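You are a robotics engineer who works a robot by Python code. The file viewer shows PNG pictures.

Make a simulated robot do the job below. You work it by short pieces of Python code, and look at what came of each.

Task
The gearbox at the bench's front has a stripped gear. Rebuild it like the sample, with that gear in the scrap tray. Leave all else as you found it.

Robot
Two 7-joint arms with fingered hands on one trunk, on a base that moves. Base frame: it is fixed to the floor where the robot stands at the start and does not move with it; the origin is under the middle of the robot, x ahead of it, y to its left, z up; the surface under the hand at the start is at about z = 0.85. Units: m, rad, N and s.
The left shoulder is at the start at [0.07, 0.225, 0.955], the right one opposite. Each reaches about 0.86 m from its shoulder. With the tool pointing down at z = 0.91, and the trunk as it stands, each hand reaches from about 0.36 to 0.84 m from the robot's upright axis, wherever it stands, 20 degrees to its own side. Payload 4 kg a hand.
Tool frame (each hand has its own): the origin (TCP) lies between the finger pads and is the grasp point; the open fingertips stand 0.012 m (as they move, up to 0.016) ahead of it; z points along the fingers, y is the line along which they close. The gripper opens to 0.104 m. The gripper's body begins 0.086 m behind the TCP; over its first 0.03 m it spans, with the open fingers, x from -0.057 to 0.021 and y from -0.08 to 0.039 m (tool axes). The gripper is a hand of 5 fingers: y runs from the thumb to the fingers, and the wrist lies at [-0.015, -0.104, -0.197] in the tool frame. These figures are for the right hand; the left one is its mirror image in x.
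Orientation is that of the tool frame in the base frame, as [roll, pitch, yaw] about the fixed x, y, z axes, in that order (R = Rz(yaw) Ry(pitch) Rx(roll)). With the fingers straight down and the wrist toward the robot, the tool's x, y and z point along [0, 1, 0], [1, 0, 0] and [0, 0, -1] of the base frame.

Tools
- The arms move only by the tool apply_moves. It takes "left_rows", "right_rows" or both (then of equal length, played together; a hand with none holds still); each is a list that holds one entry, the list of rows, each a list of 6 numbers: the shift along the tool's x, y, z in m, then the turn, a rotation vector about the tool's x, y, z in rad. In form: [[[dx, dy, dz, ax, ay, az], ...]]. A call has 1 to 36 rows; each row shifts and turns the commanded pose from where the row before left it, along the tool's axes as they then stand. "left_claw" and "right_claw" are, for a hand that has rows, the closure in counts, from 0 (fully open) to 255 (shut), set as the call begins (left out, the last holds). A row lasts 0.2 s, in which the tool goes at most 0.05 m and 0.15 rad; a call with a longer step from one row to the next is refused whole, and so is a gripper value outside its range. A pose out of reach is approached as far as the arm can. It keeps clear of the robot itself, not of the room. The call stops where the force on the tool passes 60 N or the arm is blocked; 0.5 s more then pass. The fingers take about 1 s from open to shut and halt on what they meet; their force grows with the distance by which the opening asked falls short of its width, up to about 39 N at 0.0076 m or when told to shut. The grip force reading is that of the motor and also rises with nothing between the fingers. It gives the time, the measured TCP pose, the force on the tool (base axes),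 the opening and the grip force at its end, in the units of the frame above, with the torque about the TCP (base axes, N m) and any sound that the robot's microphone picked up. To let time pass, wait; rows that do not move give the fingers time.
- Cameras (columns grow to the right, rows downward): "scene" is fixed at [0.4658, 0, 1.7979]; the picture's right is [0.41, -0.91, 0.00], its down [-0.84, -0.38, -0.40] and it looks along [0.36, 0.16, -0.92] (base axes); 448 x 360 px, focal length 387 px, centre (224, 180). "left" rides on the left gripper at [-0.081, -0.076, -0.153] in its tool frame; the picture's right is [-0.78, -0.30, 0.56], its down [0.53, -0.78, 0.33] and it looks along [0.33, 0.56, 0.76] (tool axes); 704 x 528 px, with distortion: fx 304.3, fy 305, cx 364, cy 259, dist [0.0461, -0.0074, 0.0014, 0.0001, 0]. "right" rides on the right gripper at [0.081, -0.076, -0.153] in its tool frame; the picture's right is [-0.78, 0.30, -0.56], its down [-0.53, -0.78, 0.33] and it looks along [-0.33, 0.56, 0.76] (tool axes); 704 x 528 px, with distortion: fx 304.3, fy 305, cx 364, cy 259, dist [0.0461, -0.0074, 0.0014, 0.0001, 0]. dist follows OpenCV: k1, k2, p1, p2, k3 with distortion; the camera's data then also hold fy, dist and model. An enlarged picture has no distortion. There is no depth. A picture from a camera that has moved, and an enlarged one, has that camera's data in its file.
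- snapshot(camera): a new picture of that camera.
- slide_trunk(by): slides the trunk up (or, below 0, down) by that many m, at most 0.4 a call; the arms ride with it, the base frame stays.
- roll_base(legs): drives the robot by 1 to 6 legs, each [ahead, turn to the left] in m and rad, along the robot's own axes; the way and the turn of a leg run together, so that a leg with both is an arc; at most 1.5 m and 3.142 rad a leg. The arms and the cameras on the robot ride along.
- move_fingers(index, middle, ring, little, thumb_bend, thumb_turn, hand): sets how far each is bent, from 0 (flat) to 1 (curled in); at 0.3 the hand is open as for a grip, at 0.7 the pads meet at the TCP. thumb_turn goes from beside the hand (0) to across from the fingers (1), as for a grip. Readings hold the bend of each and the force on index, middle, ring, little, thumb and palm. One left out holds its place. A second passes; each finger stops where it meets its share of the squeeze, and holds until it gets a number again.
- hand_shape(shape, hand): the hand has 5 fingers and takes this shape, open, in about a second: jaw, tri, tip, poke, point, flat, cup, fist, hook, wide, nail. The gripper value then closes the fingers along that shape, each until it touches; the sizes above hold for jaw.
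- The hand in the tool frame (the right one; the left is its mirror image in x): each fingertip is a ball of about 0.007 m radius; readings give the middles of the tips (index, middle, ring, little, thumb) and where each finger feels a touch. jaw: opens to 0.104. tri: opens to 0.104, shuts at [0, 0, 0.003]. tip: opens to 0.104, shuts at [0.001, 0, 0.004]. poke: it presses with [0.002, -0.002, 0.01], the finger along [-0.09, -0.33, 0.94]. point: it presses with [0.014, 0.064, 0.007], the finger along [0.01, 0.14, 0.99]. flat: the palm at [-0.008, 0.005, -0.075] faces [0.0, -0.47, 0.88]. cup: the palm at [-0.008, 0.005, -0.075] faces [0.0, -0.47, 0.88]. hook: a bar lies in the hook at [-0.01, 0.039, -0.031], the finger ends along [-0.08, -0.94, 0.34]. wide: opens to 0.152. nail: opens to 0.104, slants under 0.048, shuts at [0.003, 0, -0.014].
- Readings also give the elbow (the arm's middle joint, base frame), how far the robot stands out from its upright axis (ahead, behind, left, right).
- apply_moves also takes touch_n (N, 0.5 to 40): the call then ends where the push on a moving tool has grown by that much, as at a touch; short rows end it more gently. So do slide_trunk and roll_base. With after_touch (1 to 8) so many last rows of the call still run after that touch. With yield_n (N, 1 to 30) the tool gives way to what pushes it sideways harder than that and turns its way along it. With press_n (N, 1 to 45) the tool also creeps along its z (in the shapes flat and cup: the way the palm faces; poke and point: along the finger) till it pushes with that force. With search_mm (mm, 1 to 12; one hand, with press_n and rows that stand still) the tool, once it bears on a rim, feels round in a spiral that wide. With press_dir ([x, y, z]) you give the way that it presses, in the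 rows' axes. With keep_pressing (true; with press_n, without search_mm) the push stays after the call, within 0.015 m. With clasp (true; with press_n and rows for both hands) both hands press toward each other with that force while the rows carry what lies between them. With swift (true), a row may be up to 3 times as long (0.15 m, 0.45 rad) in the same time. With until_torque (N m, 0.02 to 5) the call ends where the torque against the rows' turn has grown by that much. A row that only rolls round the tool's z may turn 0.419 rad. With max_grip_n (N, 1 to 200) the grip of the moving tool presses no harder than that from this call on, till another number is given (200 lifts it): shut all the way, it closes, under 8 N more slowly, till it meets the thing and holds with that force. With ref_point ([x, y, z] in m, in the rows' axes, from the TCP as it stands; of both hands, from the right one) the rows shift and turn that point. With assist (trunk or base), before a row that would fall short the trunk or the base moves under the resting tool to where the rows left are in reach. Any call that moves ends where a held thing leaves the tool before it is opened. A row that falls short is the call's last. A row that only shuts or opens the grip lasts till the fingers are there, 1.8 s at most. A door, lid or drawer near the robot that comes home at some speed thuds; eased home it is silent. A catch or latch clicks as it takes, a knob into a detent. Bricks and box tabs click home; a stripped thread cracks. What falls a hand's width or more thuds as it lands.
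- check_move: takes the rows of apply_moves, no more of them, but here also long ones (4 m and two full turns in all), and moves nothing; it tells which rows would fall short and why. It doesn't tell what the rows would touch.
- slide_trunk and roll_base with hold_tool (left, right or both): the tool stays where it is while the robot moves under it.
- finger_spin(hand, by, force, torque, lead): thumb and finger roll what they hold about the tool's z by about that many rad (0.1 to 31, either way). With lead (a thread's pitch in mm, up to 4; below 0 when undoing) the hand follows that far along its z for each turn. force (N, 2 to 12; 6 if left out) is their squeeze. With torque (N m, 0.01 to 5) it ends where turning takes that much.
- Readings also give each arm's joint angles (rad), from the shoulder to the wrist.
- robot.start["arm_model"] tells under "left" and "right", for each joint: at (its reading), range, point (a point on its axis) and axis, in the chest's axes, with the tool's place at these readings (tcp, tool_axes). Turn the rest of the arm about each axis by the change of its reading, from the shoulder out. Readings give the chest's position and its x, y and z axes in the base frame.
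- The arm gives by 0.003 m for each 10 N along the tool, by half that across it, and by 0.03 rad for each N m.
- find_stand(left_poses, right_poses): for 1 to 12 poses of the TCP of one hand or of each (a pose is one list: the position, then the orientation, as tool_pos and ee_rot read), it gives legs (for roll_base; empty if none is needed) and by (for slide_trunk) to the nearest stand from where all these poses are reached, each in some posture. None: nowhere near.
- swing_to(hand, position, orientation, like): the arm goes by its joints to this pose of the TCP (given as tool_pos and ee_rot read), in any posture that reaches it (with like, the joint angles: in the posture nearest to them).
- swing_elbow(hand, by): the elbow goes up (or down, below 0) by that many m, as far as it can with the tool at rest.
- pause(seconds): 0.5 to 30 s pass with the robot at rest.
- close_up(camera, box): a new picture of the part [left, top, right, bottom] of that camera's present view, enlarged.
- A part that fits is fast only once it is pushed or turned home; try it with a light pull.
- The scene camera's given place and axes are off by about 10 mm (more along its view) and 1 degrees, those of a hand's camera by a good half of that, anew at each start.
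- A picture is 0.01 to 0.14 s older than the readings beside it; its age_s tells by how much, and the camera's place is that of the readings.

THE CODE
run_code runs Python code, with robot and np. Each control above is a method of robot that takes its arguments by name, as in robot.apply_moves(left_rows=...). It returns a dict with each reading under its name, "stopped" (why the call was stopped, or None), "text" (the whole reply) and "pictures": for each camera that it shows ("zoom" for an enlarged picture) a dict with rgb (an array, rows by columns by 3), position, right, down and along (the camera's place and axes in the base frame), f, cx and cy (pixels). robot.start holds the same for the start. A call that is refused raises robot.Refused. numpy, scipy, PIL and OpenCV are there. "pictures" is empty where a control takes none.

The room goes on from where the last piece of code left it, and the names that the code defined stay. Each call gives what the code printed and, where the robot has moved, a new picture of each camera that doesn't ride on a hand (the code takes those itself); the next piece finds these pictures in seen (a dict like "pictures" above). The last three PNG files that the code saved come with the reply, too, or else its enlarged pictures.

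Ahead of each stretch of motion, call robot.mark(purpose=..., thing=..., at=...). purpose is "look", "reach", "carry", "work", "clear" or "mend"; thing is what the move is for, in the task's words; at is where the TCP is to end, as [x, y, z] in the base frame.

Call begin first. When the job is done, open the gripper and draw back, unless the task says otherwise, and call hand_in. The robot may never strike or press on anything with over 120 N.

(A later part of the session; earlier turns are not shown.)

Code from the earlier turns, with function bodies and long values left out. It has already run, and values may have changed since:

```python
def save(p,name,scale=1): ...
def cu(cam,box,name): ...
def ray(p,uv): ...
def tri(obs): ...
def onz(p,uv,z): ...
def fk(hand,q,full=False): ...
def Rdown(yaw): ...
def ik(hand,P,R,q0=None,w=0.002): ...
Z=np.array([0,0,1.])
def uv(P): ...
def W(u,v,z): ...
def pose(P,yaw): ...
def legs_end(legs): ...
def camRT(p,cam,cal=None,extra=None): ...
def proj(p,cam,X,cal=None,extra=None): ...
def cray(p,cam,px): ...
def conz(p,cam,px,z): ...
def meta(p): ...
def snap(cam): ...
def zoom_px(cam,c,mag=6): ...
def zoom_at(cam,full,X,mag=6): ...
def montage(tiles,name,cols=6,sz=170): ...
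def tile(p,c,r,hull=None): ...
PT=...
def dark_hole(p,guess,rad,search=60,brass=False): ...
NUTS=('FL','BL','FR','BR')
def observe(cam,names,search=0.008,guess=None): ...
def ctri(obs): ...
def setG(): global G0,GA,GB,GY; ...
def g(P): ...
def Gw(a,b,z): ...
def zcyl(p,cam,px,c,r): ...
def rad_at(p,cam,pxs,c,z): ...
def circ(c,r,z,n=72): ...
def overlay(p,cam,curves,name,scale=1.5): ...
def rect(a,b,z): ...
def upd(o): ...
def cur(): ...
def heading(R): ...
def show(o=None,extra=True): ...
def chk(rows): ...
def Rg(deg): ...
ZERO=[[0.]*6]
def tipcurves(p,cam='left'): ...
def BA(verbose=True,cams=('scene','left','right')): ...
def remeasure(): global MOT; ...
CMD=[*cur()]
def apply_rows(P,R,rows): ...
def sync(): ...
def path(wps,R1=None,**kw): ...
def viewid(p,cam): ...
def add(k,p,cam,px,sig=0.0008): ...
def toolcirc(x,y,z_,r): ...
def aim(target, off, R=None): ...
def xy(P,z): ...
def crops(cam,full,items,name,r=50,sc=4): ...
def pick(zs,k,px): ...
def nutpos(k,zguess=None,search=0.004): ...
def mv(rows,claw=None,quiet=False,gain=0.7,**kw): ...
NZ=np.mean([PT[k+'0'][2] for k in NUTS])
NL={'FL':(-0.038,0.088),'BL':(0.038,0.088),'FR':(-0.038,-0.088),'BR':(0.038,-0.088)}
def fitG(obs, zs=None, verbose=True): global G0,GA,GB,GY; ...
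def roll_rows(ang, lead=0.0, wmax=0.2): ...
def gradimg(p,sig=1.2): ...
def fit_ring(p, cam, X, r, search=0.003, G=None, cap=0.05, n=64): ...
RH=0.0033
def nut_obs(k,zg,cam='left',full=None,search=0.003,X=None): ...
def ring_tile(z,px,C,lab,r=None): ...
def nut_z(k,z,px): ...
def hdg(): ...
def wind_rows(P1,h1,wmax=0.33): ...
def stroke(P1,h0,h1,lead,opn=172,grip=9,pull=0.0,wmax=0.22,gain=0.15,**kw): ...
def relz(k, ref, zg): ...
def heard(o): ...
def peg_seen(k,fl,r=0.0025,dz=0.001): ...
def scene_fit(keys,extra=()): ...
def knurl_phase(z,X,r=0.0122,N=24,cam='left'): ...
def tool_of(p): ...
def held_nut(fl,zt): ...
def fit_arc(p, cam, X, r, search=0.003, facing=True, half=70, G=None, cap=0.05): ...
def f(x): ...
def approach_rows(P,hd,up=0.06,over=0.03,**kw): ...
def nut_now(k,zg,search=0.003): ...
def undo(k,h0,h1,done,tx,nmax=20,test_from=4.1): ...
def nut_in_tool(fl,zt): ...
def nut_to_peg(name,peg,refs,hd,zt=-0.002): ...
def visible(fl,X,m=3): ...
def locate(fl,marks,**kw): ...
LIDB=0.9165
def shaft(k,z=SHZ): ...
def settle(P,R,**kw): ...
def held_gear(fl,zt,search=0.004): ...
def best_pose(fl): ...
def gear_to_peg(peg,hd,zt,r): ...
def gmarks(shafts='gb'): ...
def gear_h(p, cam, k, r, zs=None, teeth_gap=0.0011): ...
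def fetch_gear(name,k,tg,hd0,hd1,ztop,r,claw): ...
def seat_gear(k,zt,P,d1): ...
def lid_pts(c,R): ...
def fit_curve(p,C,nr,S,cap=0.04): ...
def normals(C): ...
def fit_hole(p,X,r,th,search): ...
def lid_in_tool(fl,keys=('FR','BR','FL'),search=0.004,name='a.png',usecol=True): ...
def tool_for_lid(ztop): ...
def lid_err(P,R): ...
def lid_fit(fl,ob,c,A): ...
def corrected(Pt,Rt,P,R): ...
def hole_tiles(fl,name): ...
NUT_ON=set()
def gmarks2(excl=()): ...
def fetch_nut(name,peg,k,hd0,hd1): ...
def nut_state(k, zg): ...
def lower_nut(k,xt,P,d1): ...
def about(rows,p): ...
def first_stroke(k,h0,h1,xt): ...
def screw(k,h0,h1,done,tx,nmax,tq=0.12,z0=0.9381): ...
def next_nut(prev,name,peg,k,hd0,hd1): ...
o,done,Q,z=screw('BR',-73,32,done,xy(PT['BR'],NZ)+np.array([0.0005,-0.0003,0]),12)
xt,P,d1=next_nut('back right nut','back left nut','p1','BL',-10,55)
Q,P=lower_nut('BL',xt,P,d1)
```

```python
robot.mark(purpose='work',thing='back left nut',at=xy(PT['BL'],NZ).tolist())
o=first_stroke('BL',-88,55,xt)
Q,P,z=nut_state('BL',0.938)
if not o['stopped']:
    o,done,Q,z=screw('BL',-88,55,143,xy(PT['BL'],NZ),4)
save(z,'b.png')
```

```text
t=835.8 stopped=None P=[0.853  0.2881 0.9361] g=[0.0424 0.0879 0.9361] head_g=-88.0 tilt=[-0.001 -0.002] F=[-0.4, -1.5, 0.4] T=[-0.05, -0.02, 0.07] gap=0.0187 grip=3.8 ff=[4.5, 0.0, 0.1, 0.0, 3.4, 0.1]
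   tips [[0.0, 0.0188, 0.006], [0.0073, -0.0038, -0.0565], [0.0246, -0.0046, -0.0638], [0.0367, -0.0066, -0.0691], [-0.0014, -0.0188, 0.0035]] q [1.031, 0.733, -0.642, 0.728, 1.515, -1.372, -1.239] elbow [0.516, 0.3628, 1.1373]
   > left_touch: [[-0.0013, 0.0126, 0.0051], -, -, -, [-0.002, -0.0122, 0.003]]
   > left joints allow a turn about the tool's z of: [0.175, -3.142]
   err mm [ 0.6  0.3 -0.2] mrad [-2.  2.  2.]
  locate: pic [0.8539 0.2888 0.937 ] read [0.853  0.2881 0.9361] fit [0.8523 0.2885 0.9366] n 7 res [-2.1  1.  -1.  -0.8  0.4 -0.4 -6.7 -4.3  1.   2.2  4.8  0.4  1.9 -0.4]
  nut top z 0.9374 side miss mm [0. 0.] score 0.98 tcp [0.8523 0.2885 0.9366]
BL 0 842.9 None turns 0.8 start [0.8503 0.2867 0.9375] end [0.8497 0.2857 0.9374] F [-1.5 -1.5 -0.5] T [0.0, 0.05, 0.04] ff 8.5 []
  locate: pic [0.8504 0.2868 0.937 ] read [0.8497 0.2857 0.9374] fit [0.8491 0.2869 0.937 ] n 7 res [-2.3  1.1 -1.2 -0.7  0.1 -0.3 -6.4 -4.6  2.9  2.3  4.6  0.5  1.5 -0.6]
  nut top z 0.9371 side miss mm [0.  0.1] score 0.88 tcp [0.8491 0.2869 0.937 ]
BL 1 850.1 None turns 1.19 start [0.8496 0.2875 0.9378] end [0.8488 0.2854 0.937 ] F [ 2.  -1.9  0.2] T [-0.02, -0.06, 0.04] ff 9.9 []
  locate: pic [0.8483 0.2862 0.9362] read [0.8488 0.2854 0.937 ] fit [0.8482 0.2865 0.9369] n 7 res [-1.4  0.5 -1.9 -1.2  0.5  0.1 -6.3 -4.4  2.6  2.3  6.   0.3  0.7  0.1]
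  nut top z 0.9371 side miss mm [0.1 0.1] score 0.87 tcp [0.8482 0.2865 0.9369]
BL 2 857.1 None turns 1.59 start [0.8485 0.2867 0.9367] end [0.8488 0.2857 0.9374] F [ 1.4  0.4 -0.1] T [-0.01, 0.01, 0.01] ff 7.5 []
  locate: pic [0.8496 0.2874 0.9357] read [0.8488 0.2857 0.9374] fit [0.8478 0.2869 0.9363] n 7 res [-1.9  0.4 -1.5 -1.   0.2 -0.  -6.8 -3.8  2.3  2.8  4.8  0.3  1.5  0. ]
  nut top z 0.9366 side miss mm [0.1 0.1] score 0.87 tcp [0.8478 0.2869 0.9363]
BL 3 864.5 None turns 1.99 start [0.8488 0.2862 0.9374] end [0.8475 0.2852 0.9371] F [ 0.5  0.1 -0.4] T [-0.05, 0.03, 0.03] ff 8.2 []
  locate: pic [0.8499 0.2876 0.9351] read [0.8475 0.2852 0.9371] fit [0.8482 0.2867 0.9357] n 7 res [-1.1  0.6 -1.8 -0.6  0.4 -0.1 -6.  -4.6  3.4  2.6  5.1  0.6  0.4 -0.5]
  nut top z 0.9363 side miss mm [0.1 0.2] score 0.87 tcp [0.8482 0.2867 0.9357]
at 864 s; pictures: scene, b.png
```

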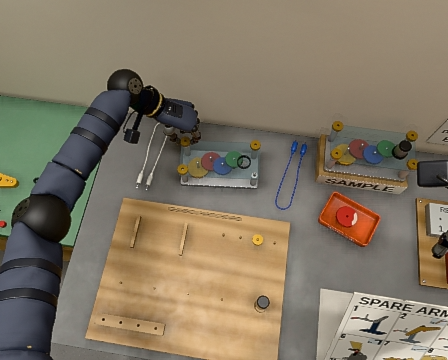

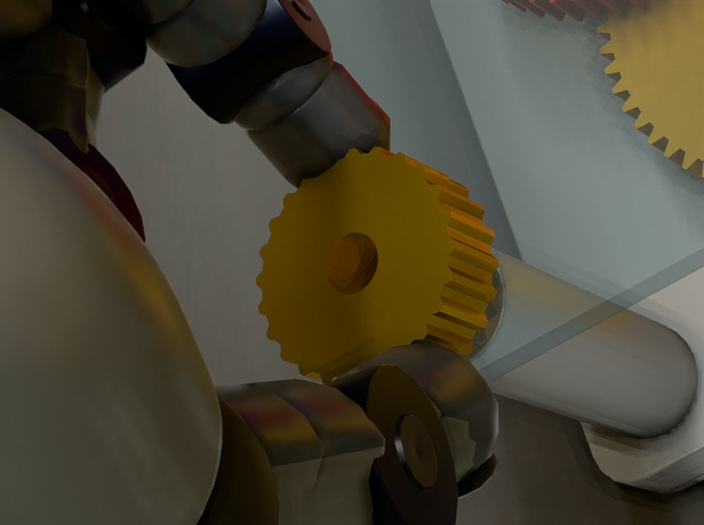

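```python
o,done,Q,z=screw('BL',-88,55,done,xy(PT['BL'],NZ),9)
save(z,'b.png')
```

```text
BL 0 871.6 None turns 2.39 start [0.8501 0.2863 0.9357] end [0.8481 0.2846 0.9365] F [ 1.   0.5 -0.1] T [-0.01, 0.0, -0.01] ff 7.5 []
  locate: pic [0.8488 0.2861 0.9354] read [0.8481 0.2846 0.9365] fit [0.848  0.2864 0.9354] n 7 res [-2.5  1.  -1.  -1.   0.8 -0.3 -5.9 -4.8  1.2  2.1  5.2  0.3  1.4 -0.1]
  nut top z 0.9357 side miss mm [0.1 0.1] score 0.87 tcp [0.848  0.2864 0.9354]
BL 1 878.8 None turns 2.78 start [0.8486 0.287  0.9363] end [0.8477 0.2863 0.9351] F [ 2.1 -0.9 -0.5] T [-0.05, 0.0, 0.03] ff 9.7 []
  locate: pic [0.8488 0.2872 0.9343] read [0.8477 0.2863 0.9351] fit [0.8485 0.2871 0.9355] n 7 res [-1.   0.5 -2.2 -0.9  0.1  0.2 -6.5 -4.   3.2  2.6  5.   0.6  0.5 -0.5]
  nut top z 0.9356 side miss mm [0.1 0.1] score 0.87 tcp [0.8485 0.2871 0.9355]
BL 2 886.1 None turns 3.18 start [0.8474 0.2864 0.9354] end [0.8478 0.2865 0.9346] F [-0.2  1.1  0.2] T [-0.01, 0.01, 0.03] ff 7.5 []
  locate: pic [0.8498 0.2872 0.9347] read [0.8478 0.2865 0.9346] fit [0.8485 0.2872 0.9344] n 7 res [-2.1  0.7 -2.  -0.5  0.1 -0.1 -5.1 -6.4  2.8  2.1  4.5  0.5  1.7 -0.4]
  nut top z 0.9347 side miss mm [0. 0.] score 0.89 tcp [0.8485 0.2872 0.9344]
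BL 3 892.8 None turns 3.58 start [0.8501 0.2873 0.9349] end [0.8502 0.2876 0.9346] F [-0.3 -2.   0.3] T [-0.02, 0.02, 0.08] ff 9.1 []
  locate: pic [0.8504 0.2867 0.9337] read [0.8502 0.2876 0.9346] fit [0.8495 0.2865 0.9343] n 7 res [-0.5  0.9 -1.3 -0.8  0.8  0.  -6.5 -3.3  2.9  2.4  6.1  0.5 -0.7 -1.2]
  nut top z 0.9346 side miss mm [-0. -0.] score 0.90 tcp [0.8495 0.2865 0.9343]
BL 4 899.7 None turns 3.98 start [0.8487 0.2858 0.9361] end [0.8498 0.2857 0.9354] F [ 2.5 -0.4  0.7] T [0.01, 0.0, 0.03] ff 9.3 []
  locate: pic [0.8487 0.2859 0.9354] read [0.8498 0.2857 0.9354] fit [0.8485 0.2863 0.9345] n 7 res [-1.3  0.3 -2.  -0.7  0.4  0.4 -6.9 -3.7  1.   2.2  4.2  1.   2.1 -0.7]
  nut top z 0.9343 side miss mm [0.  0.1] score 0.93 tcp [0.8485 0.2863 0.9345]
BL 5 907.1 None turns 4.38 start [0.8479 0.287  0.9341] end [0.8493 0.2858 0.934 ] F [-0.3  0.7 -0.3] T [0.0, -0.02, 0.08] ff 6.5 []
  locate: pic [0.8487 0.2856 0.9346] read [0.8493 0.2858 0.934 ] fit [0.848  0.2861 0.9335] n 7 res [-1.5  0.6 -1.3 -0.8  0.6 -0.3 -1.9 -8.5  1.6  2.1  5.5  0.7  0.4 -0.1]
  nut top z 0.9339 side miss mm [0. 0.] score 0.95 tcp [0.848  0.2861 0.9335]
BL 6 913.6 stopped in row 7 (left hand): the torque grew by the amount asked; the commanded pose is now the measured one turns 4.51 start [0.849  0.2857 0.9344] end [0.8508 0.2808 0.934 ] F [ 3.1 -2.6  0.4] T [-0.01, -0.02, 0.05] ff 7.5 []
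  locate: pic [0.8506 0.2828 0.9333] read [0.8508 0.2808 0.934 ] fit [0.8503 0.2819 0.9328] n 6 res [-1.1 -0.4  0.3 -0.5 -0.6  0.2 -0.8  0.2  0.7  3.8  2.5 -1.4]
  nut top z 0.9337 side miss mm [-0.1  0. ] score 1.00 tcp [0.8503 0.2819 0.9328]
at 914 s; pictures: scene, b.png
```

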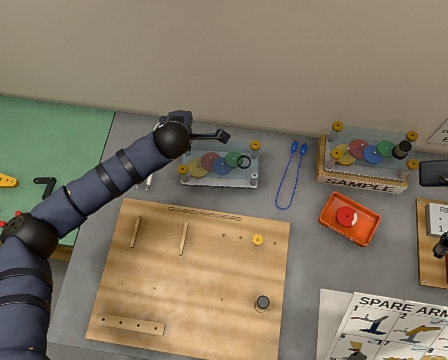

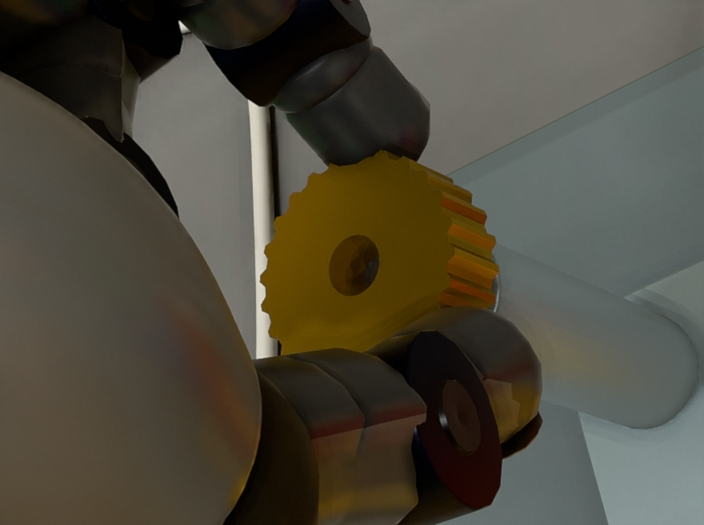

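```python
NUT_ON.add('BL')
xt,P,d1=next_nut('back left nut','front right nut','p3','FR',-20,1)
```

```text
scene FL [-0.2 -0.1] 1.0
  scene BL [-0.4 -0.1] 1.0
  scene FR [-0.2 -0.2] 0.99
  scene BR [0.1 0.1] 1.0
G [0.8454 0.1907] 21.44 moved mm [-0.2 -0.1] deg 0.07 res [ 0.05  0.08  0.04 -0.06 -0.07 -0.18 -0.02  0.17]
nut seen [-0.0002  0.0011  0.    ] 0.9946521937002726
t=921.5 stopped=None P=[0.7092 0.0293 0.8712] g=[-0.1857 -0.1004  0.8712] head_g=-20.0 tilt=[0.001 0.003] F=[0.6, 0.4, -0.1] T=[0.02, -0.01, 0.03] gap=0.0207 grip=9.1 ff=[8.4, 0.1, 0.0, 0.0, 7.4, 0.1]
   tips [[0.0004, 0.0152, 0.0044], [0.0084, -0.0032, -0.0534], [0.025, -0.0066, -0.0614], [0.036, -0.0081, -0.0655], [-0.0001, -0.0195, 0.0025]] q [0.714, 0.572, -1.052, 1.829, 0.286, -1.473, 1.211] elbow [0.4782, 0.3236, 1.0379]
   > left_mean force: [0.5, 0.27, 0.24]
   > left_touch: [[-0.0003, 0.0105, 0.0042], -, -, -, [-0.0008, -0.0134, 0.003]]
   > left joints allow a turn about the tool's z of: [3.84, -0.873]
   err mm [0.5 1.1 0. ] mrad [ 1.  0. -0.]
zt -3.8856076657212135e-05
t=925.7 stopped=None P=[0.8409 0.0949 0.9533] g=[-0.0392 -0.0875  0.9533] head_g=1.1 tilt=[ 0.007 -0.003] F=[-0.2, -0.4, -1.2] T=[-0.04, 0.01, -0.03] gap=0.0202 grip=4.1 ff=[3.5, 0.0, 0.0, 0.1, 3.6, 0.0]
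   tips [[-0.0012, 0.0162, 0.0032], [0.0085, -0.0027, -0.0557], [0.025, -0.0049, -0.0621], [0.0372, -0.0063, -0.0693], [0.0003, -0.02, 0.0033]] q [0.972, 0.489, -0.915, 1.428, 0.372, -1.573, 1.192] elbow [0.5293, 0.2905, 1.0927]
   > left_touch: [[-0.0021, 0.0115, 0.0033], -, -, -, [-0.0019, -0.0139, 0.003]]
   > left joints allow a turn about the tool's z of: [2.269, -1.396]
   err mm [-1.3  0.   0.3] mrad [-6.  5. -2.]
in tool [-0.0032 -0.0014 -0.0012] 0.44877519723983744
  locate: pic [0.8415 0.0959 0.953 ] read [0.8409 0.0949 0.9533] fit [0.8415 0.0963 0.9521] n 2 res [ 0.4 -0.  -0.4  0.1]
shift vis [ 0.0007  0.002  -0.0122] shift kin [ 0.001   0.0029 -0.0133]
at 926 s; pictures: scene, c.png, b.png
```

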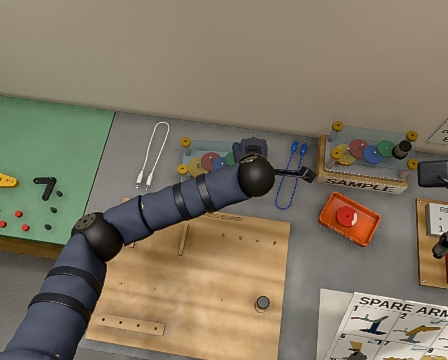

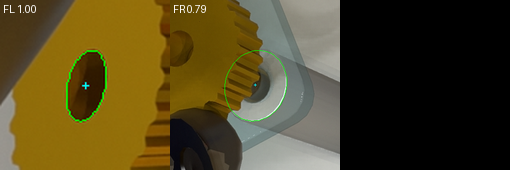

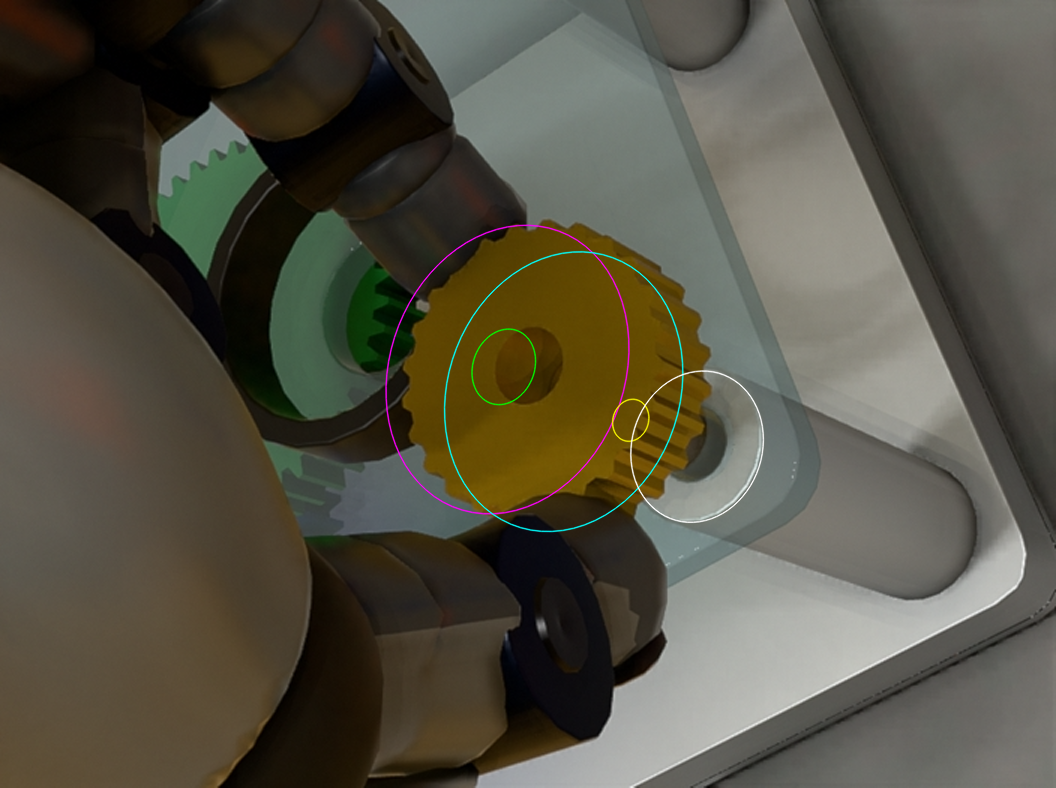

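```python
fl=snap('left'); Pp,Rp=tool_of(fl)
Xn=Pp+Rp@np.array([-0.001,-0.0014,-0.001])
z=zoom_at('left',fl,Xn,6)
save(z,'b.png')
```

```text
at 926 s; pictures: b.png
```

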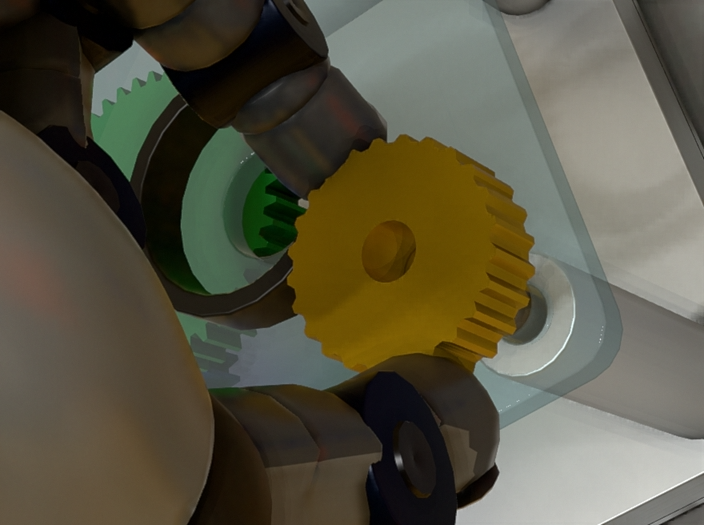

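```python
X0=Pp+Rp@np.array([-0.005,-0.0014,-0.0005])
px,sc,C=fit_ring(z,'left',X0,RH,0.002,cap=0.02); print(px,sc)
for zt_ in [-0.0015,-0.0005,0.0005]:
    Xc=conz(z,'left',px,Pp[2]-zt_); print(zt_,Rp.T@(Xc-Pp))
Xc=conz(z,'left',px,Pp[2]+0.0003)
zz=dict(z); zz['rgb']=np.clip((z['rgb']/255.)**0.7*255*1.1,0,255).astype(np.uint8)
overlay(zz,'left',[circ(Xc,RH,Xc[2]),circ(Xc,.0126,Xc[2]),circ(Xc,.0126,Xc[2]-0.009),circ(PT['FR'],0.002,0.929),circ(PT['FR'],0.0075,LIDB)],'b.png',2)
```

```text
[388.457  250.5528] 0.9982411192880772
-0.0015 [-0.0057 -0.0027 -0.0016]
-0.0005 [-0.0052 -0.0021 -0.0005]
0.0005 [-0.0047 -0.0016  0.0005]
at 926 s; pictures: b.png
```

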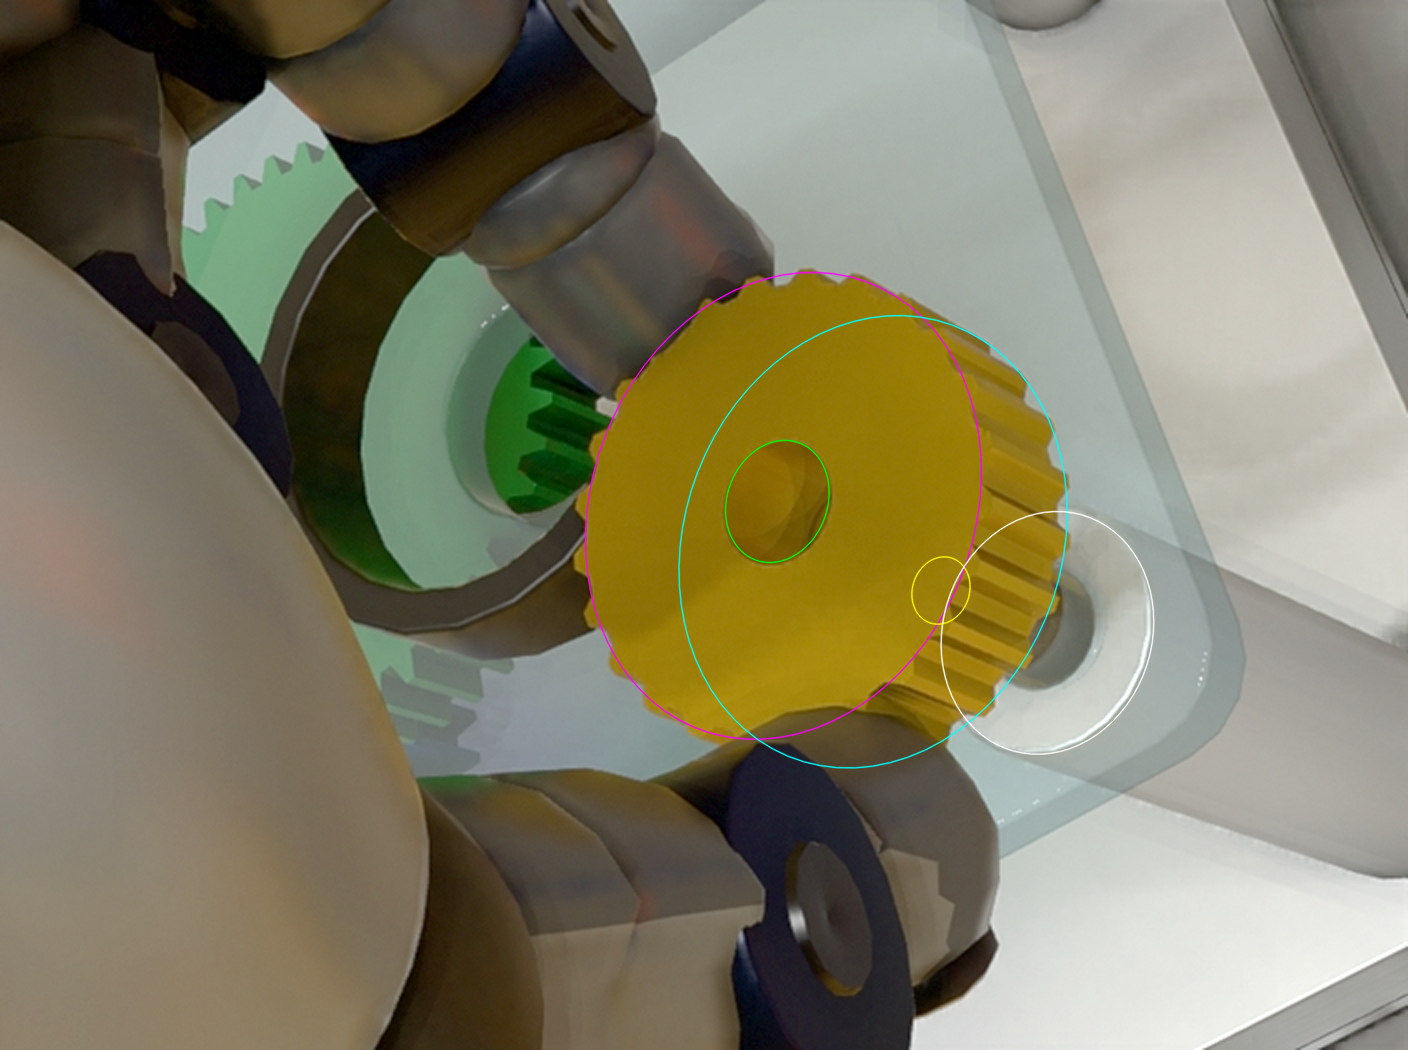

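```python
xt=np.array([-0.0050,-0.0019,-0.0002])
ds=[]
for i in range(2):
    fl=snap('left'); P,R=locate(fl,gmarks2()); Pb,Rb_=best_pose(fl)
    tip=xy(PT['FR'],0.929); d1=tip-(P+R@(xt+[0,0,0.012])); d2=tip-(Pb+Rb_@(xt+[0,0,0.012])); print(d1,d2); ds.append(d1)
d1=0.75*np.mean(ds,0)+0.25*d2
Q,P=lower_nut('FR',xt,P,d1)
```

```text
locate: pic [0.8415 0.0959 0.953 ] read [0.8409 0.0949 0.9533] fit [0.8415 0.0963 0.9521] n 2 res [ 0.5  0.  -0.4 -0. ]
[ 0.0005  0.0038 -0.0112] [ 0.0008  0.0047 -0.0123]
  locate: pic [0.8415 0.0959 0.953 ] read [0.8409 0.0949 0.9533] fit [0.8416 0.0963 0.9521] n 2 res [ 0.6  0.2 -0.5 -0.1]
[ 0.0004  0.0038 -0.0113] [ 0.0008  0.0047 -0.0123]
t=927.8 stopped=stopped in row 8 (left hand): the force on the tool changed by as much as was asked; the commanded pose now lies on the row's line, as far along as the tool got P=[0.8422 0.0991 0.9396] g=[-0.0364 -0.0841  0.9396] head_g=1.2 tilt=[ 0.008 -0.003] F=[-0.8, 1.3, -0.9] T=[-0.04, 0.03, -0.01] gap=0.0202 grip=4.0 ff=[3.3, 0.0, 0.0, 0.0, 3.6, 0.0]
   tips [[-0.0012, 0.0162, 0.0032], [0.0085, -0.0027, -0.0557], [0.025, -0.0049, -0.0621], [0.0355, -0.0068, -0.0679], [0.0003, -0.02, 0.0033]] q [0.951, 0.49, -0.915, 1.412, 0.361, -1.541, 1.194] elbow [0.5266, 0.2901, 1.0869]
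   > left_touch: [[-0.0014, 0.011, 0.0039], -, -, -, [-0.001, -0.0138, 0.0026]]
   > left joints allow a turn about the tool's z of: [2.269, -1.396]
   > stopped in row 8 (left hand): the force on the tool changed by as much as was asked; the commanded pose now lies on the row's line, as far along as the tool got
   err mm [0.1 0.2 3.3] mrad [-3.  4. -3.]
  locate: pic [0.8413 0.1008 0.9388] read [0.8422 0.0991 0.9396] fit [0.8417 0.0999 0.9392] n 0 res []
  nut top z 0.9390 side miss mm [-0.5  0.2] score 0.96 tcp [0.8417 0.0999 0.9392]
at 928 s; pictures: scene, b.png
```

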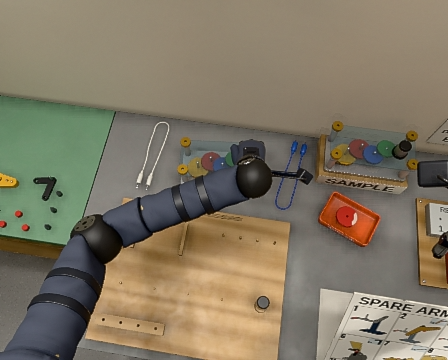

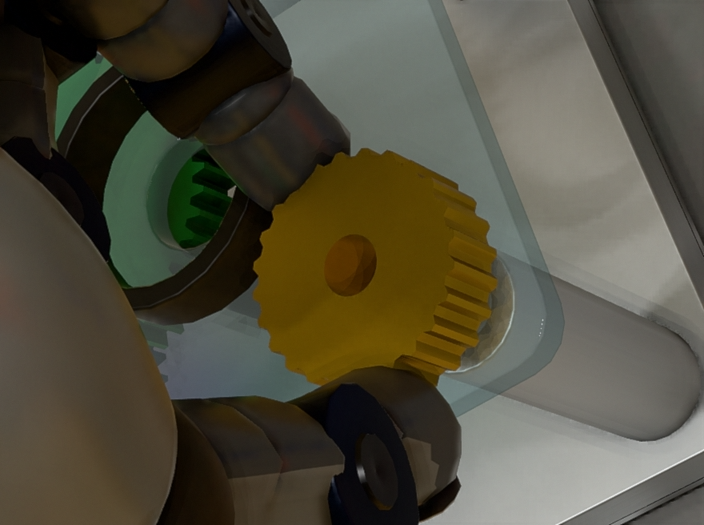

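```python
robot.mark(purpose='work',thing='front right nut',at=xy(PT['FR'],NZ).tolist())
o=first_stroke('FR',-95,1,xt)
Q,P,z=nut_state('FR',0.938)
save(z,'b.png')
```

```text
t=930.0 stopped=None P=[0.848  0.0943 0.9387] g=[-0.0328 -0.0907  0.9387] head_g=-94.6 tilt=[-0.001 -0.006] F=[0.8, 2.8, 0.6] T=[-0.05, -0.01, -0.02] gap=0.0202 grip=8.7 ff=[6.9, 0.1, 0.1, 0.1, 8.7, 0.1]
   tips [[-0.0013, 0.0144, 0.0042], [0.0097, -0.0032, -0.0586], [0.0265, -0.0036, -0.0651], [0.0378, -0.0049, -0.0709], [-0.0017, -0.0198, 0.0022]] q [1.068, 0.541, -0.848, 0.955, 1.475, -1.239, -0.937] elbow [0.5384, 0.3031, 1.1205]
   > left_touch: [[-0.0015, 0.0093, 0.0039], -, -, -, [-0.0016, -0.0148, 0.0028]]
   > left joints allow a turn about the tool's z of: [0.524, -2.967]
   err mm [0.3 0.9 0.2] mrad [-9.  0. -4.]
  locate: pic [0.8494 0.0947 0.9381] read [0.848  0.0943 0.9387] fit [0.8474 0.0942 0.9377] n 1 res [ 0.2 -0. ]
  nut top z 0.9374 side miss mm [-0.1 -0.2] score 0.88 tcp [0.8474 0.0942 0.9377]
at 930 s; pictures: scene, b.png
```

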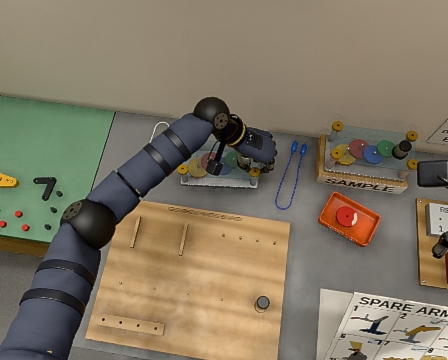

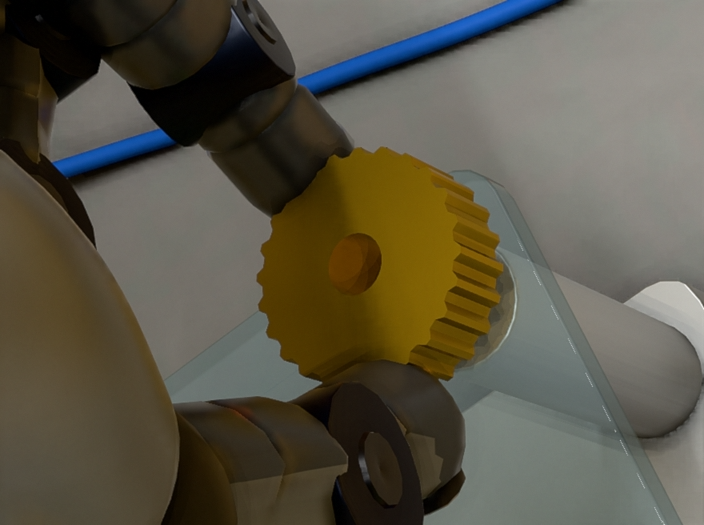

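```python
o,done,Q,z=screw('FR',-95,1,96,xy(PT['FR'],NZ),7)
save(z,'b.png')
```

```text
FR 0 936.1 None turns 0.53 start [0.8441 0.0952 0.9377] end [0.8432 0.0946 0.937 ] F [ 2.3 -1.8 -0.1] T [-0.02, -0.06, 0.04] ff 9.8 []
  locate: pic [0.8444 0.0942 0.9382] read [0.8432 0.0946 0.937 ] fit [0.8443 0.0952 0.9379] n 1 res [-0.1  0.1]
  nut top z 0.9404 side miss mm [0.8 1.3] score 0.80 tcp [0.8443 0.0952 0.9379]
FR 1 941.9 None turns 0.8 start [0.8427 0.0954 0.9373] end [0.8432 0.0958 0.9375] F [ 2.7 -0.1 -0.2] T [-0.02, 0.01, 0.01] ff 7.6 []
  locate: pic [0.8437 0.097  0.936 ] read [0.8432 0.0958 0.9375] fit [0.842  0.0956 0.9359] n 1 res [ 0.2 -0.1]
  nut top z 0.9368 side miss mm [-0.1 -0.1] score 0.80 tcp [0.842  0.0956 0.9359]
FR 2 948.3 None turns 1.07 start [0.842  0.0943 0.9366] end [0.8415 0.0951 0.9364] F [1.3 1.6 0.2] T [-0.01, 0.0, 0.02] ff 7.4 []
  locate: pic [0.8433 0.0968 0.9357] read [0.8415 0.0951 0.9364] fit [0.8417 0.0955 0.9356] n 1 res [ 0.1 -0.1]
  nut top z 0.9365 side miss mm [-0.  -0.1] score 0.81 tcp [0.8417 0.0955 0.9356]
FR 3 954.5 None turns 1.34 start [0.8423 0.0961 0.9379] end [0.8425 0.0958 0.9375] F [ 1.1  0.8 -0.3] T [-0.02, 0.01, 0.0] ff 8.2 []
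  locate: pic [0.8441 0.0959 0.9361] read [0.8425 0.0958 0.9375] fit [0.842  0.0955 0.9361] n 1 res [ 0.2 -0.1]
  nut top z 0.9363 side miss mm [-0.  -0.1] score 0.80 tcp [0.842  0.0955 0.9361]
FR 4 961.2 None turns 1.6 start [0.8419 0.0944 0.9379] end [0.8425 0.0932 0.9364] F [ 0.1 -1.3  0.6] T [-0.05, 0.01, -0.01] ff 3.8 []
  locate: pic [0.8416 0.0959 0.9358] read [0.8425 0.0932 0.9364] fit [0.841  0.0949 0.9356] n 1 res [0.1 0. ]
  nut top z 0.9362 side miss mm [-0.1 -0.1] score 0.79 tcp [0.841  0.0949 0.9356]
FR 5 967.4 None turns 1.87 start [0.8438 0.0951 0.9338] end [0.843  0.0954 0.9352] F [ 1.9 -0.2  0.4] T [0.07, -0.04, -0.01] ff 7.9 []
  locate: pic [0.8442 0.0941 0.9343] read [0.843  0.0954 0.9352] fit [0.842 0.095 0.934] n 1 res [0.2 0. ]
  nut top z 0.9360 side miss mm [0. 0.] score 0.80 tcp [0.842 0.095 0.934]
FR 6 973.1 None turns 2.14 start [0.8422 0.0941 0.9362] end [0.8425 0.0957 0.9358] F [1.  2.2 0.4] T [0.01, -0.01, 0.01] ff 7.4 []
  locate: pic [0.8445 0.0965 0.9345] read [0.8425 0.0957 0.9358] fit [0.8418 0.0959 0.9343] n 1 res [ 0.2 -0. ]
  nut top z 0.9353 side miss mm [0. 0.] score 0.82 tcp [0.8418 0.0959 0.9343]
at 973 s; pictures: scene, b.png
```

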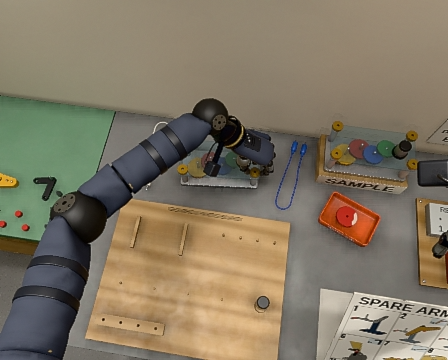

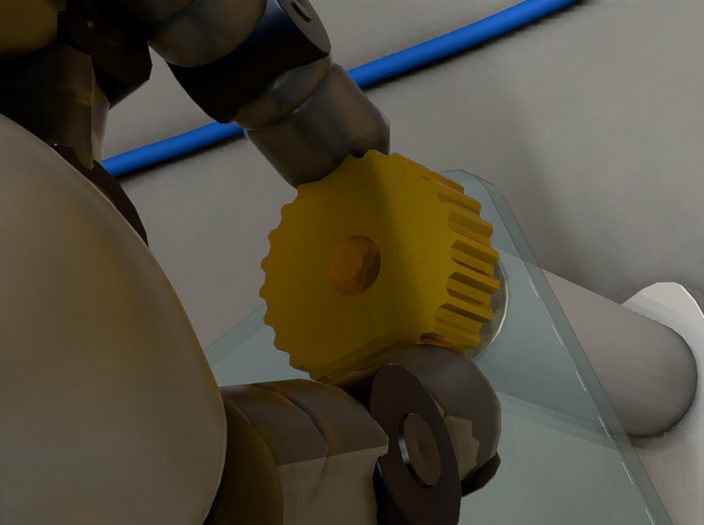

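```python
o,done,Q,z=screw('FR',-95,1,done,xy(PT['FR'],NZ),12)
save(z,'b.png')
```

```text
FR 0 979.0 None turns 2.41 start [0.8416 0.0954 0.9364] end [0.8427 0.0956 0.9362] F [2.1 1.5 0.8] T [0.03, -0.01, 0.02] ff 7.4 []
  locate: pic [0.8445 0.0965 0.9353] read [0.8427 0.0956 0.9362] fit [0.8418 0.0956 0.9348] n 1 res [ 0.2 -0.1]
  nut top z 0.9350 side miss mm [0.  0.1] score 0.84 tcp [0.8418 0.0956 0.9348]
FR 1 985.0 None turns 2.67 start [0.8419 0.0941 0.9353] end [0.8421 0.0949 0.9343] F [ 2.8  1.7 -0.1] T [-0.01, 0.0, 0.0] ff 8.0 []
  locate: pic [0.843  0.0961 0.934 ] read [0.8421 0.0949 0.9343] fit [0.8417 0.0958 0.9337] n 1 res [0.1 0. ]
  nut top z 0.9351 side miss mm [-0. -0.] score 0.84 tcp [0.8417 0.0958 0.9337]
FR 2 991.0 None turns 2.94 start [0.8417 0.096  0.936 ] end [0.8428 0.0954 0.9352] F [2.9 2.  0.6] T [-0.01, 0.02, 0.05] ff 8.1 []
  locate: pic [0.8434 0.0961 0.9348] read [0.8428 0.0954 0.9352] fit [0.8416 0.0954 0.9342] n 1 res [ 0.2 -0. ]
  nut top z 0.9351 side miss mm [-0.1 -0.2] score 0.83 tcp [0.8416 0.0954 0.9342]
FR 3 997.4 None turns 3.21 start [0.8422 0.094  0.9341] end [0.842  0.0954 0.9342] F [-0.4  1.3 -0.9] T [0.03, 0.0, 0.02] ff 2.8 []
  locate: pic [0.8427 0.095  0.9338] read [0.842  0.0954 0.9342] fit [0.8414 0.0945 0.9334] n 1 res [ 0.1 -0.1]
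  nut top z 0.9346 side miss mm [0.  0.1] score 0.83 tcp [0.8414 0.0945 0.9334]
FR 4 1003.4 None turns 3.47 start [0.8421 0.094  0.9352] end [0.8424 0.0936 0.9349] F [-1.6  0.7 -0.1] T [-0.01, -0.01, 0.05] ff 3.0 []
  locate: pic [0.8429 0.095  0.9339] read [0.8424 0.0936 0.9349] fit [0.8414 0.0945 0.9338] n 1 res [0.1 0. ]
  nut top z 0.9346 side miss mm [-0. -0.] score 0.83 tcp [0.8414 0.0945 0.9338]
FR 5 1008.9 None turns 3.74 start [0.8424 0.0952 0.9352] end [0.8421 0.0932 0.9334] F [1.7 3.  1.1] T [0.02, 0.05, 0.02] ff 6.8 []
  locate: pic [0.843  0.0948 0.9356] read [0.8421 0.0932 0.9334] fit [0.8414 0.0946 0.934 ] n 1 res [0.1 0.1]
  nut top z 0.9340 side miss mm [-0.1 -0.3] score 0.88 tcp [0.8414 0.0946 0.934 ]
FR 6 1015.1 None turns 4.01 start [0.8416 0.0929 0.9338] end [0.8416 0.0943 0.934 ] F [0.5 0.6 0.6] T [-0.02, -0.01, 0.03] ff 6.7 []
  locate: pic [0.8437 0.0953 0.9335] read [0.8416 0.0943 0.934 ] fit [0.8433 0.096  0.9342] n 1 res [-0.1  0.1]
  nut top z 0.9366 side miss mm [0.9 1.6] score 0.93 tcp [0.8433 0.096  0.9342]
FR 7 1021.0 None turns 4.27 start [0.8428 0.0952 0.9339] end [0.8422 0.0961 0.9356] F [2.6 1.4 0.9] T [-0.01, 0.0, 0.1] ff 7.1 []
  locate: pic [0.8441 0.0967 0.9346] read [0.8422 0.0961 0.9356] fit [0.8439 0.0963 0.9355] n 1 res [-0.1 -0. ]
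  nut top z 0.9370 side miss mm [0.8 1.3] score 0.94 tcp [0.8439 0.0963 0.9355]
FR 8 1028.5 None turns 4.54 start [0.8431 0.0941 0.9356] end [0.8395 0.0904 0.9345] F [-6.7 -3.4 -0.3] T [-0.03, 0.01, 0.0] ff 4.2 []
  locate: pic [0.8417 0.0929 0.9349] read [0.8395 0.0904 0.9345] fit [0.8406 0.0916 0.9347] n 0 res []
  nut top z 0.9324 side miss mm [-1.2 -2.1] score 0.73 tcp [0.8406 0.0916 0.9347]
at 1029 s; pictures: scene, b.png
```

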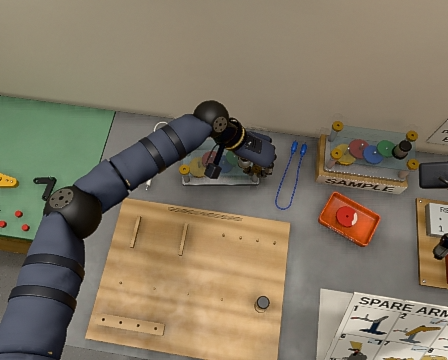

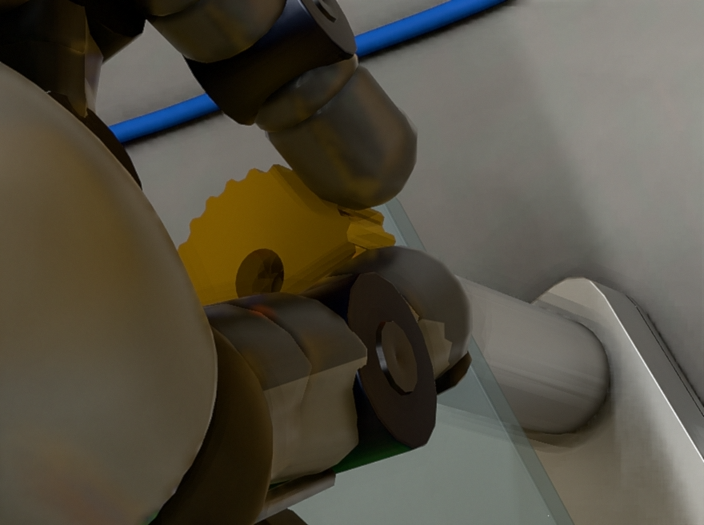

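```python
show()
fs=snap('scene')
z=zoom_at('scene',fs,Gw(0,0,0.92),3.5)
overlay(z,'scene',[circ(PT[k],0.0126,NZ) for k in NUTS]+[circ(Gw(-0.008,-0.060,0.9285),0.0174,0.9285)],'a.png',1.5)
fl=snap('left'); save(fl,'c.png')
```

```text
t=1028.5 stopped=None P=[0.8395 0.0904 0.9345] g=[-0.0421 -0.0912  0.9345] head_g=-95.3 tilt=[-0.005 -0.   ] F=[-6.7, -3.4, -0.3] T=[-0.03, 0.01, 0.0] gap=0.0159 grip=9.1 ff=[4.2, 0.1, 0.0, 0.1, 5.2, 0.0]
   tips [[-0.0016, 0.0092, 0.0021], [0.009, -0.0019, -0.0589], [0.0261, -0.0046, -0.0663], [0.0371, -0.0059, -0.0696], [0.0003, -0.0108, 0.0021]] q [1.196, 0.627, -1.206, 0.983, 1.763, -1.091, -0.948] elbow [0.5443, 0.3261, 1.1537]
   > left_touch: [[0.002, 0.0071, 0.0018], -, -, -, [0.0049, -0.0072, 0.0019]]
   > left joints allow a turn about the tool's z of: [0.524, -2.967]
at 1029 s; pictures: a.png, c.png
```

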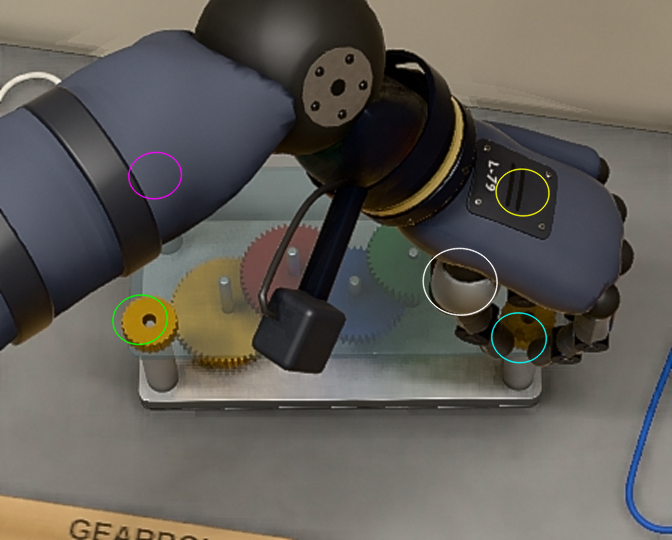

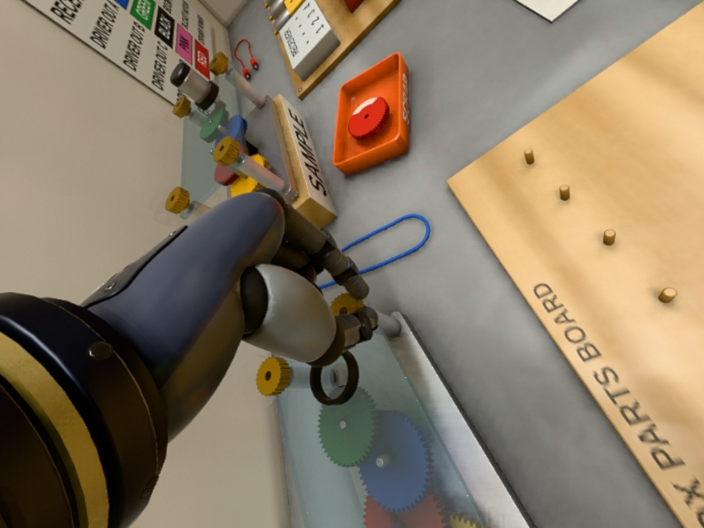

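```python
NUT_ON.add('FR')
robot.mark(purpose='clear',thing='front right nut',at=(CMD[0]+Z*0.03).tolist())
mv(ZERO,claw=160,quiet=True,gain=0.3)
robot.mark(purpose='reach',thing='motor',at=xy(PT['ring'],0.906).tolist())
rows=approach_rows(xy(PT['ring'],0.948)+np.array([0.002,0,0]),-40,up=0.045,over=0.035,w=0.145); c=robot.check_move(left_rows=[rows])['text']; assert 'every row' in c,c
mv(rows,gain=0.5)
fs=snap('scene'); ob=[]
for kk in NUTS:
    X=xy(PT[kk],NZ); z=zoom_at('scene',fs,X); px,sc,C=fit_ring(z,'scene',X,RH,0.014)
    print('  scene',kk,np.round((conz(z,'scene',px,X[2])-X)[:2]*1000,1),round(sc,2))
    if sc>0.85: ob.append((z,'scene',(*NL[kk],X[2]),px))
if len(ob)>=3: fitG(ob)
z=zoom_at('scene',fs,Gw(0,0,0.92),4)
overlay(z,'scene',[circ(PT[k],0.0126,NZ) for k in NUTS]+[circ(Gw(-0.008,-0.060,0.9285),0.0174,0.9285)],'a.png',2)
fl=snap('left'); z=zoom_at('left',fl,xy(PT['ring'],0.9),4)
overlay(z,'left',[circ(PT['ring'],0.0135,0.916),circ(PT['ring'],0.0135,0.8776)],'b.png',1.5)
```

```text
t=1033.7 stopped=None P=[ 0.5768 -0.0374  0.9478] g=[-0.3334 -0.1141  0.9478] head_g=-39.7 tilt=[0.008 0.004] F=[-0.1, -0.1, 0.4] T=[0.02, -0.04, -0.02] gap=0.041 grip=0.1 ff=[0.0, 0.1, 0.0, 0.1, 0.0, 0.0]
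   tips [[-0.0008, 0.027, 0.004], [0.0089, -0.004, -0.047], [0.0249, -0.0069, -0.0561], [0.0363, -0.008, -0.0621], [-0.0006, -0.0279, 0.0031]] q [1.082, 0.579, -1.461, 2.248, 0.511, -1.62, 1.421] elbow [0.5392, 0.3149, 1.1171]
   > left joints allow a turn about the tool's z of: [4.363, -1.396]
   err mm [ 3.5  1.1 -0.2] mrad [ 7.  6. -5.]
  scene FL [ 1.3 -4.3] 1.0
  scene BL [-0.5 -0. ] 1.0
  scene FR [11.   0.1] 1.0
  scene BR [9.1 4.2] 1.0
G [0.8506 0.1907] 24.9 moved mm [ 5.2 -0. ] deg 3.46 res [-0.12 -0.03 -0.03  0.04  0.08  0.03  0.08 -0.06]
at 1034 s; pictures: scene, a.png, b.png
```

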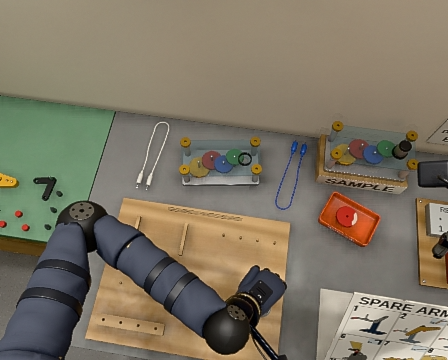

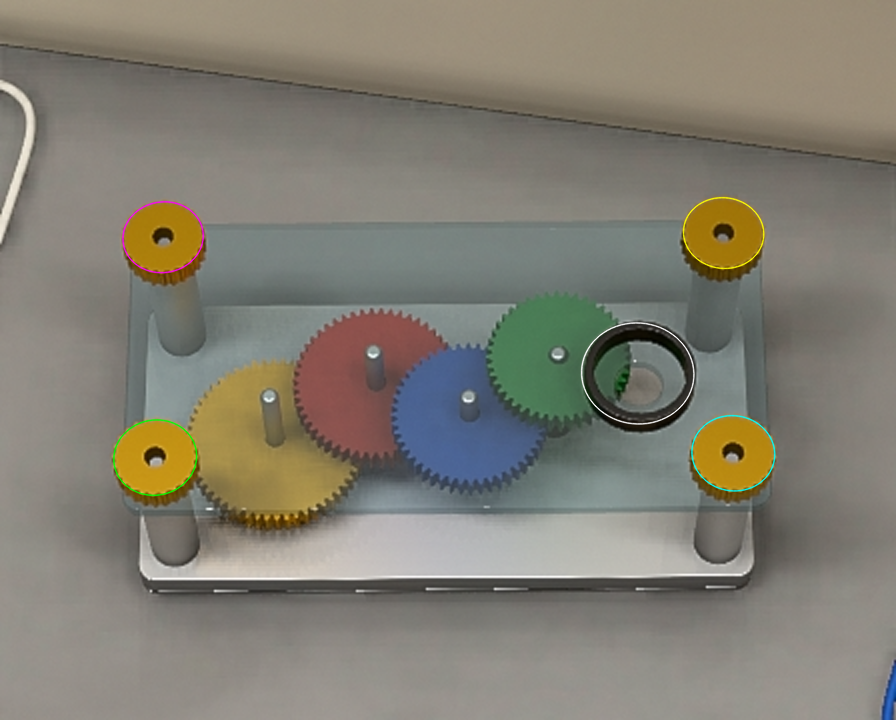

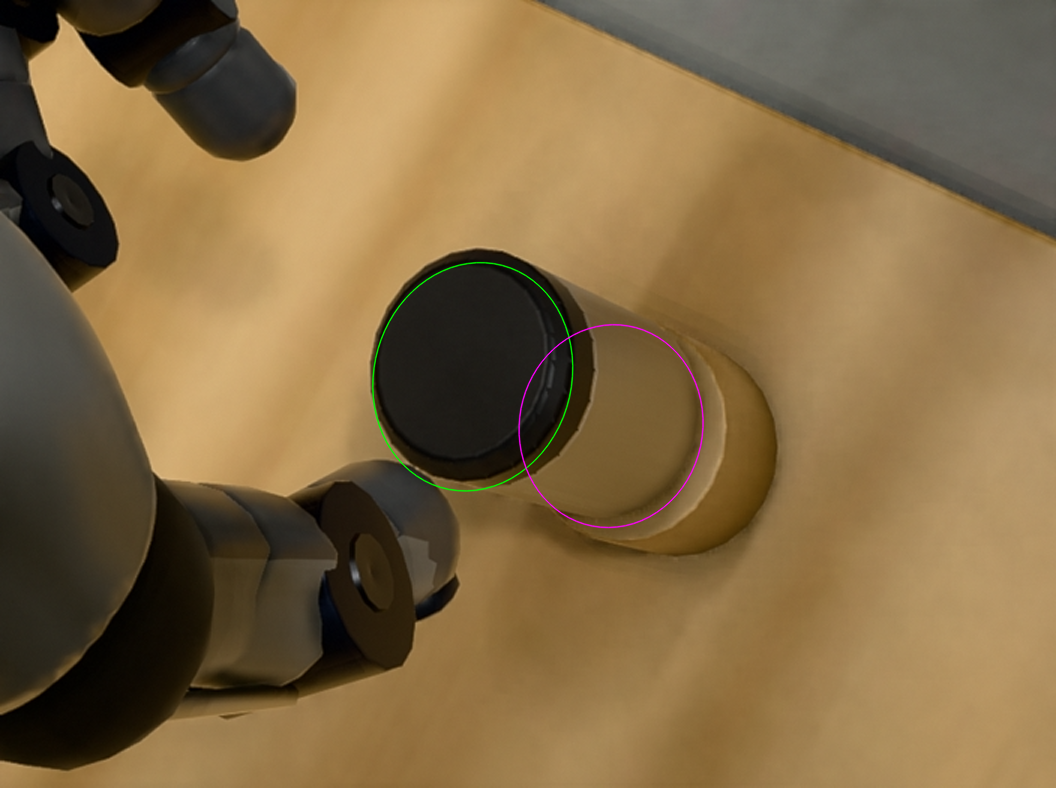

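```python
z=zoom_at('left',fl,xy(PT['ring'],0.9),6)
best=[]
for r in [0.0105,0.011,0.0115,0.012,0.0125]:
    X=xy(PT['ring'],0.916); px,sc,C=fit_ring(z,'left',X,r,0.004,cap=0.02); print(r,sc,conz(z,'left',px,0.916))
zz=dict(z); zz['rgb']=np.clip((z['rgb']/255.)**0.6*255,0,255).astype(np.uint8)
M=xy(PT['ring'],0)+np.array([0.0008,-0.0005,0])
overlay(zz,'left',[circ(M,0.0115,0.916),circ(M,0.0135,0.911),circ(M,0.0135,0.8776),circ(PT['ring'],0.0165,0.8776)],'b.png',2)
Pp,Rp=tool_of(fl); print(Pp,cur()[0])
zs=zoom_at('scene',fs,Gw(-0.008,-0.060,0.9285),6)
for r in [0.0174,0.0143]:
    X=Gw(-0.008,-0.060,0.9285); px,sc,C=fit_ring(zs,'scene',X,r,0.003); print(r,sc,g(conz(zs,'scene',px,0.9285)))
```

```text
0.0105 0.6793316306596721 [ 0.5748 -0.0403  0.916 ]
0.011 0.9250233480815006 [ 0.5735 -0.0389  0.916 ]
0.0115 0.9999999905715006 [ 0.5735 -0.0389  0.916 ]
0.012 0.9997655572611363 [ 0.5742 -0.0387  0.916 ]
0.0125 0.9576608965260371 [ 0.5737 -0.0388  0.916 ]
[ 0.5771 -0.0372  0.9473] [ 0.5768 -0.0374  0.9478]
0.0174 0.999126653409761 [-0.007  -0.0607  0.9285]
0.0143 0.9995387530739966 [-0.007  -0.0608  0.9285]
at 1034 s; pictures: b.png
```

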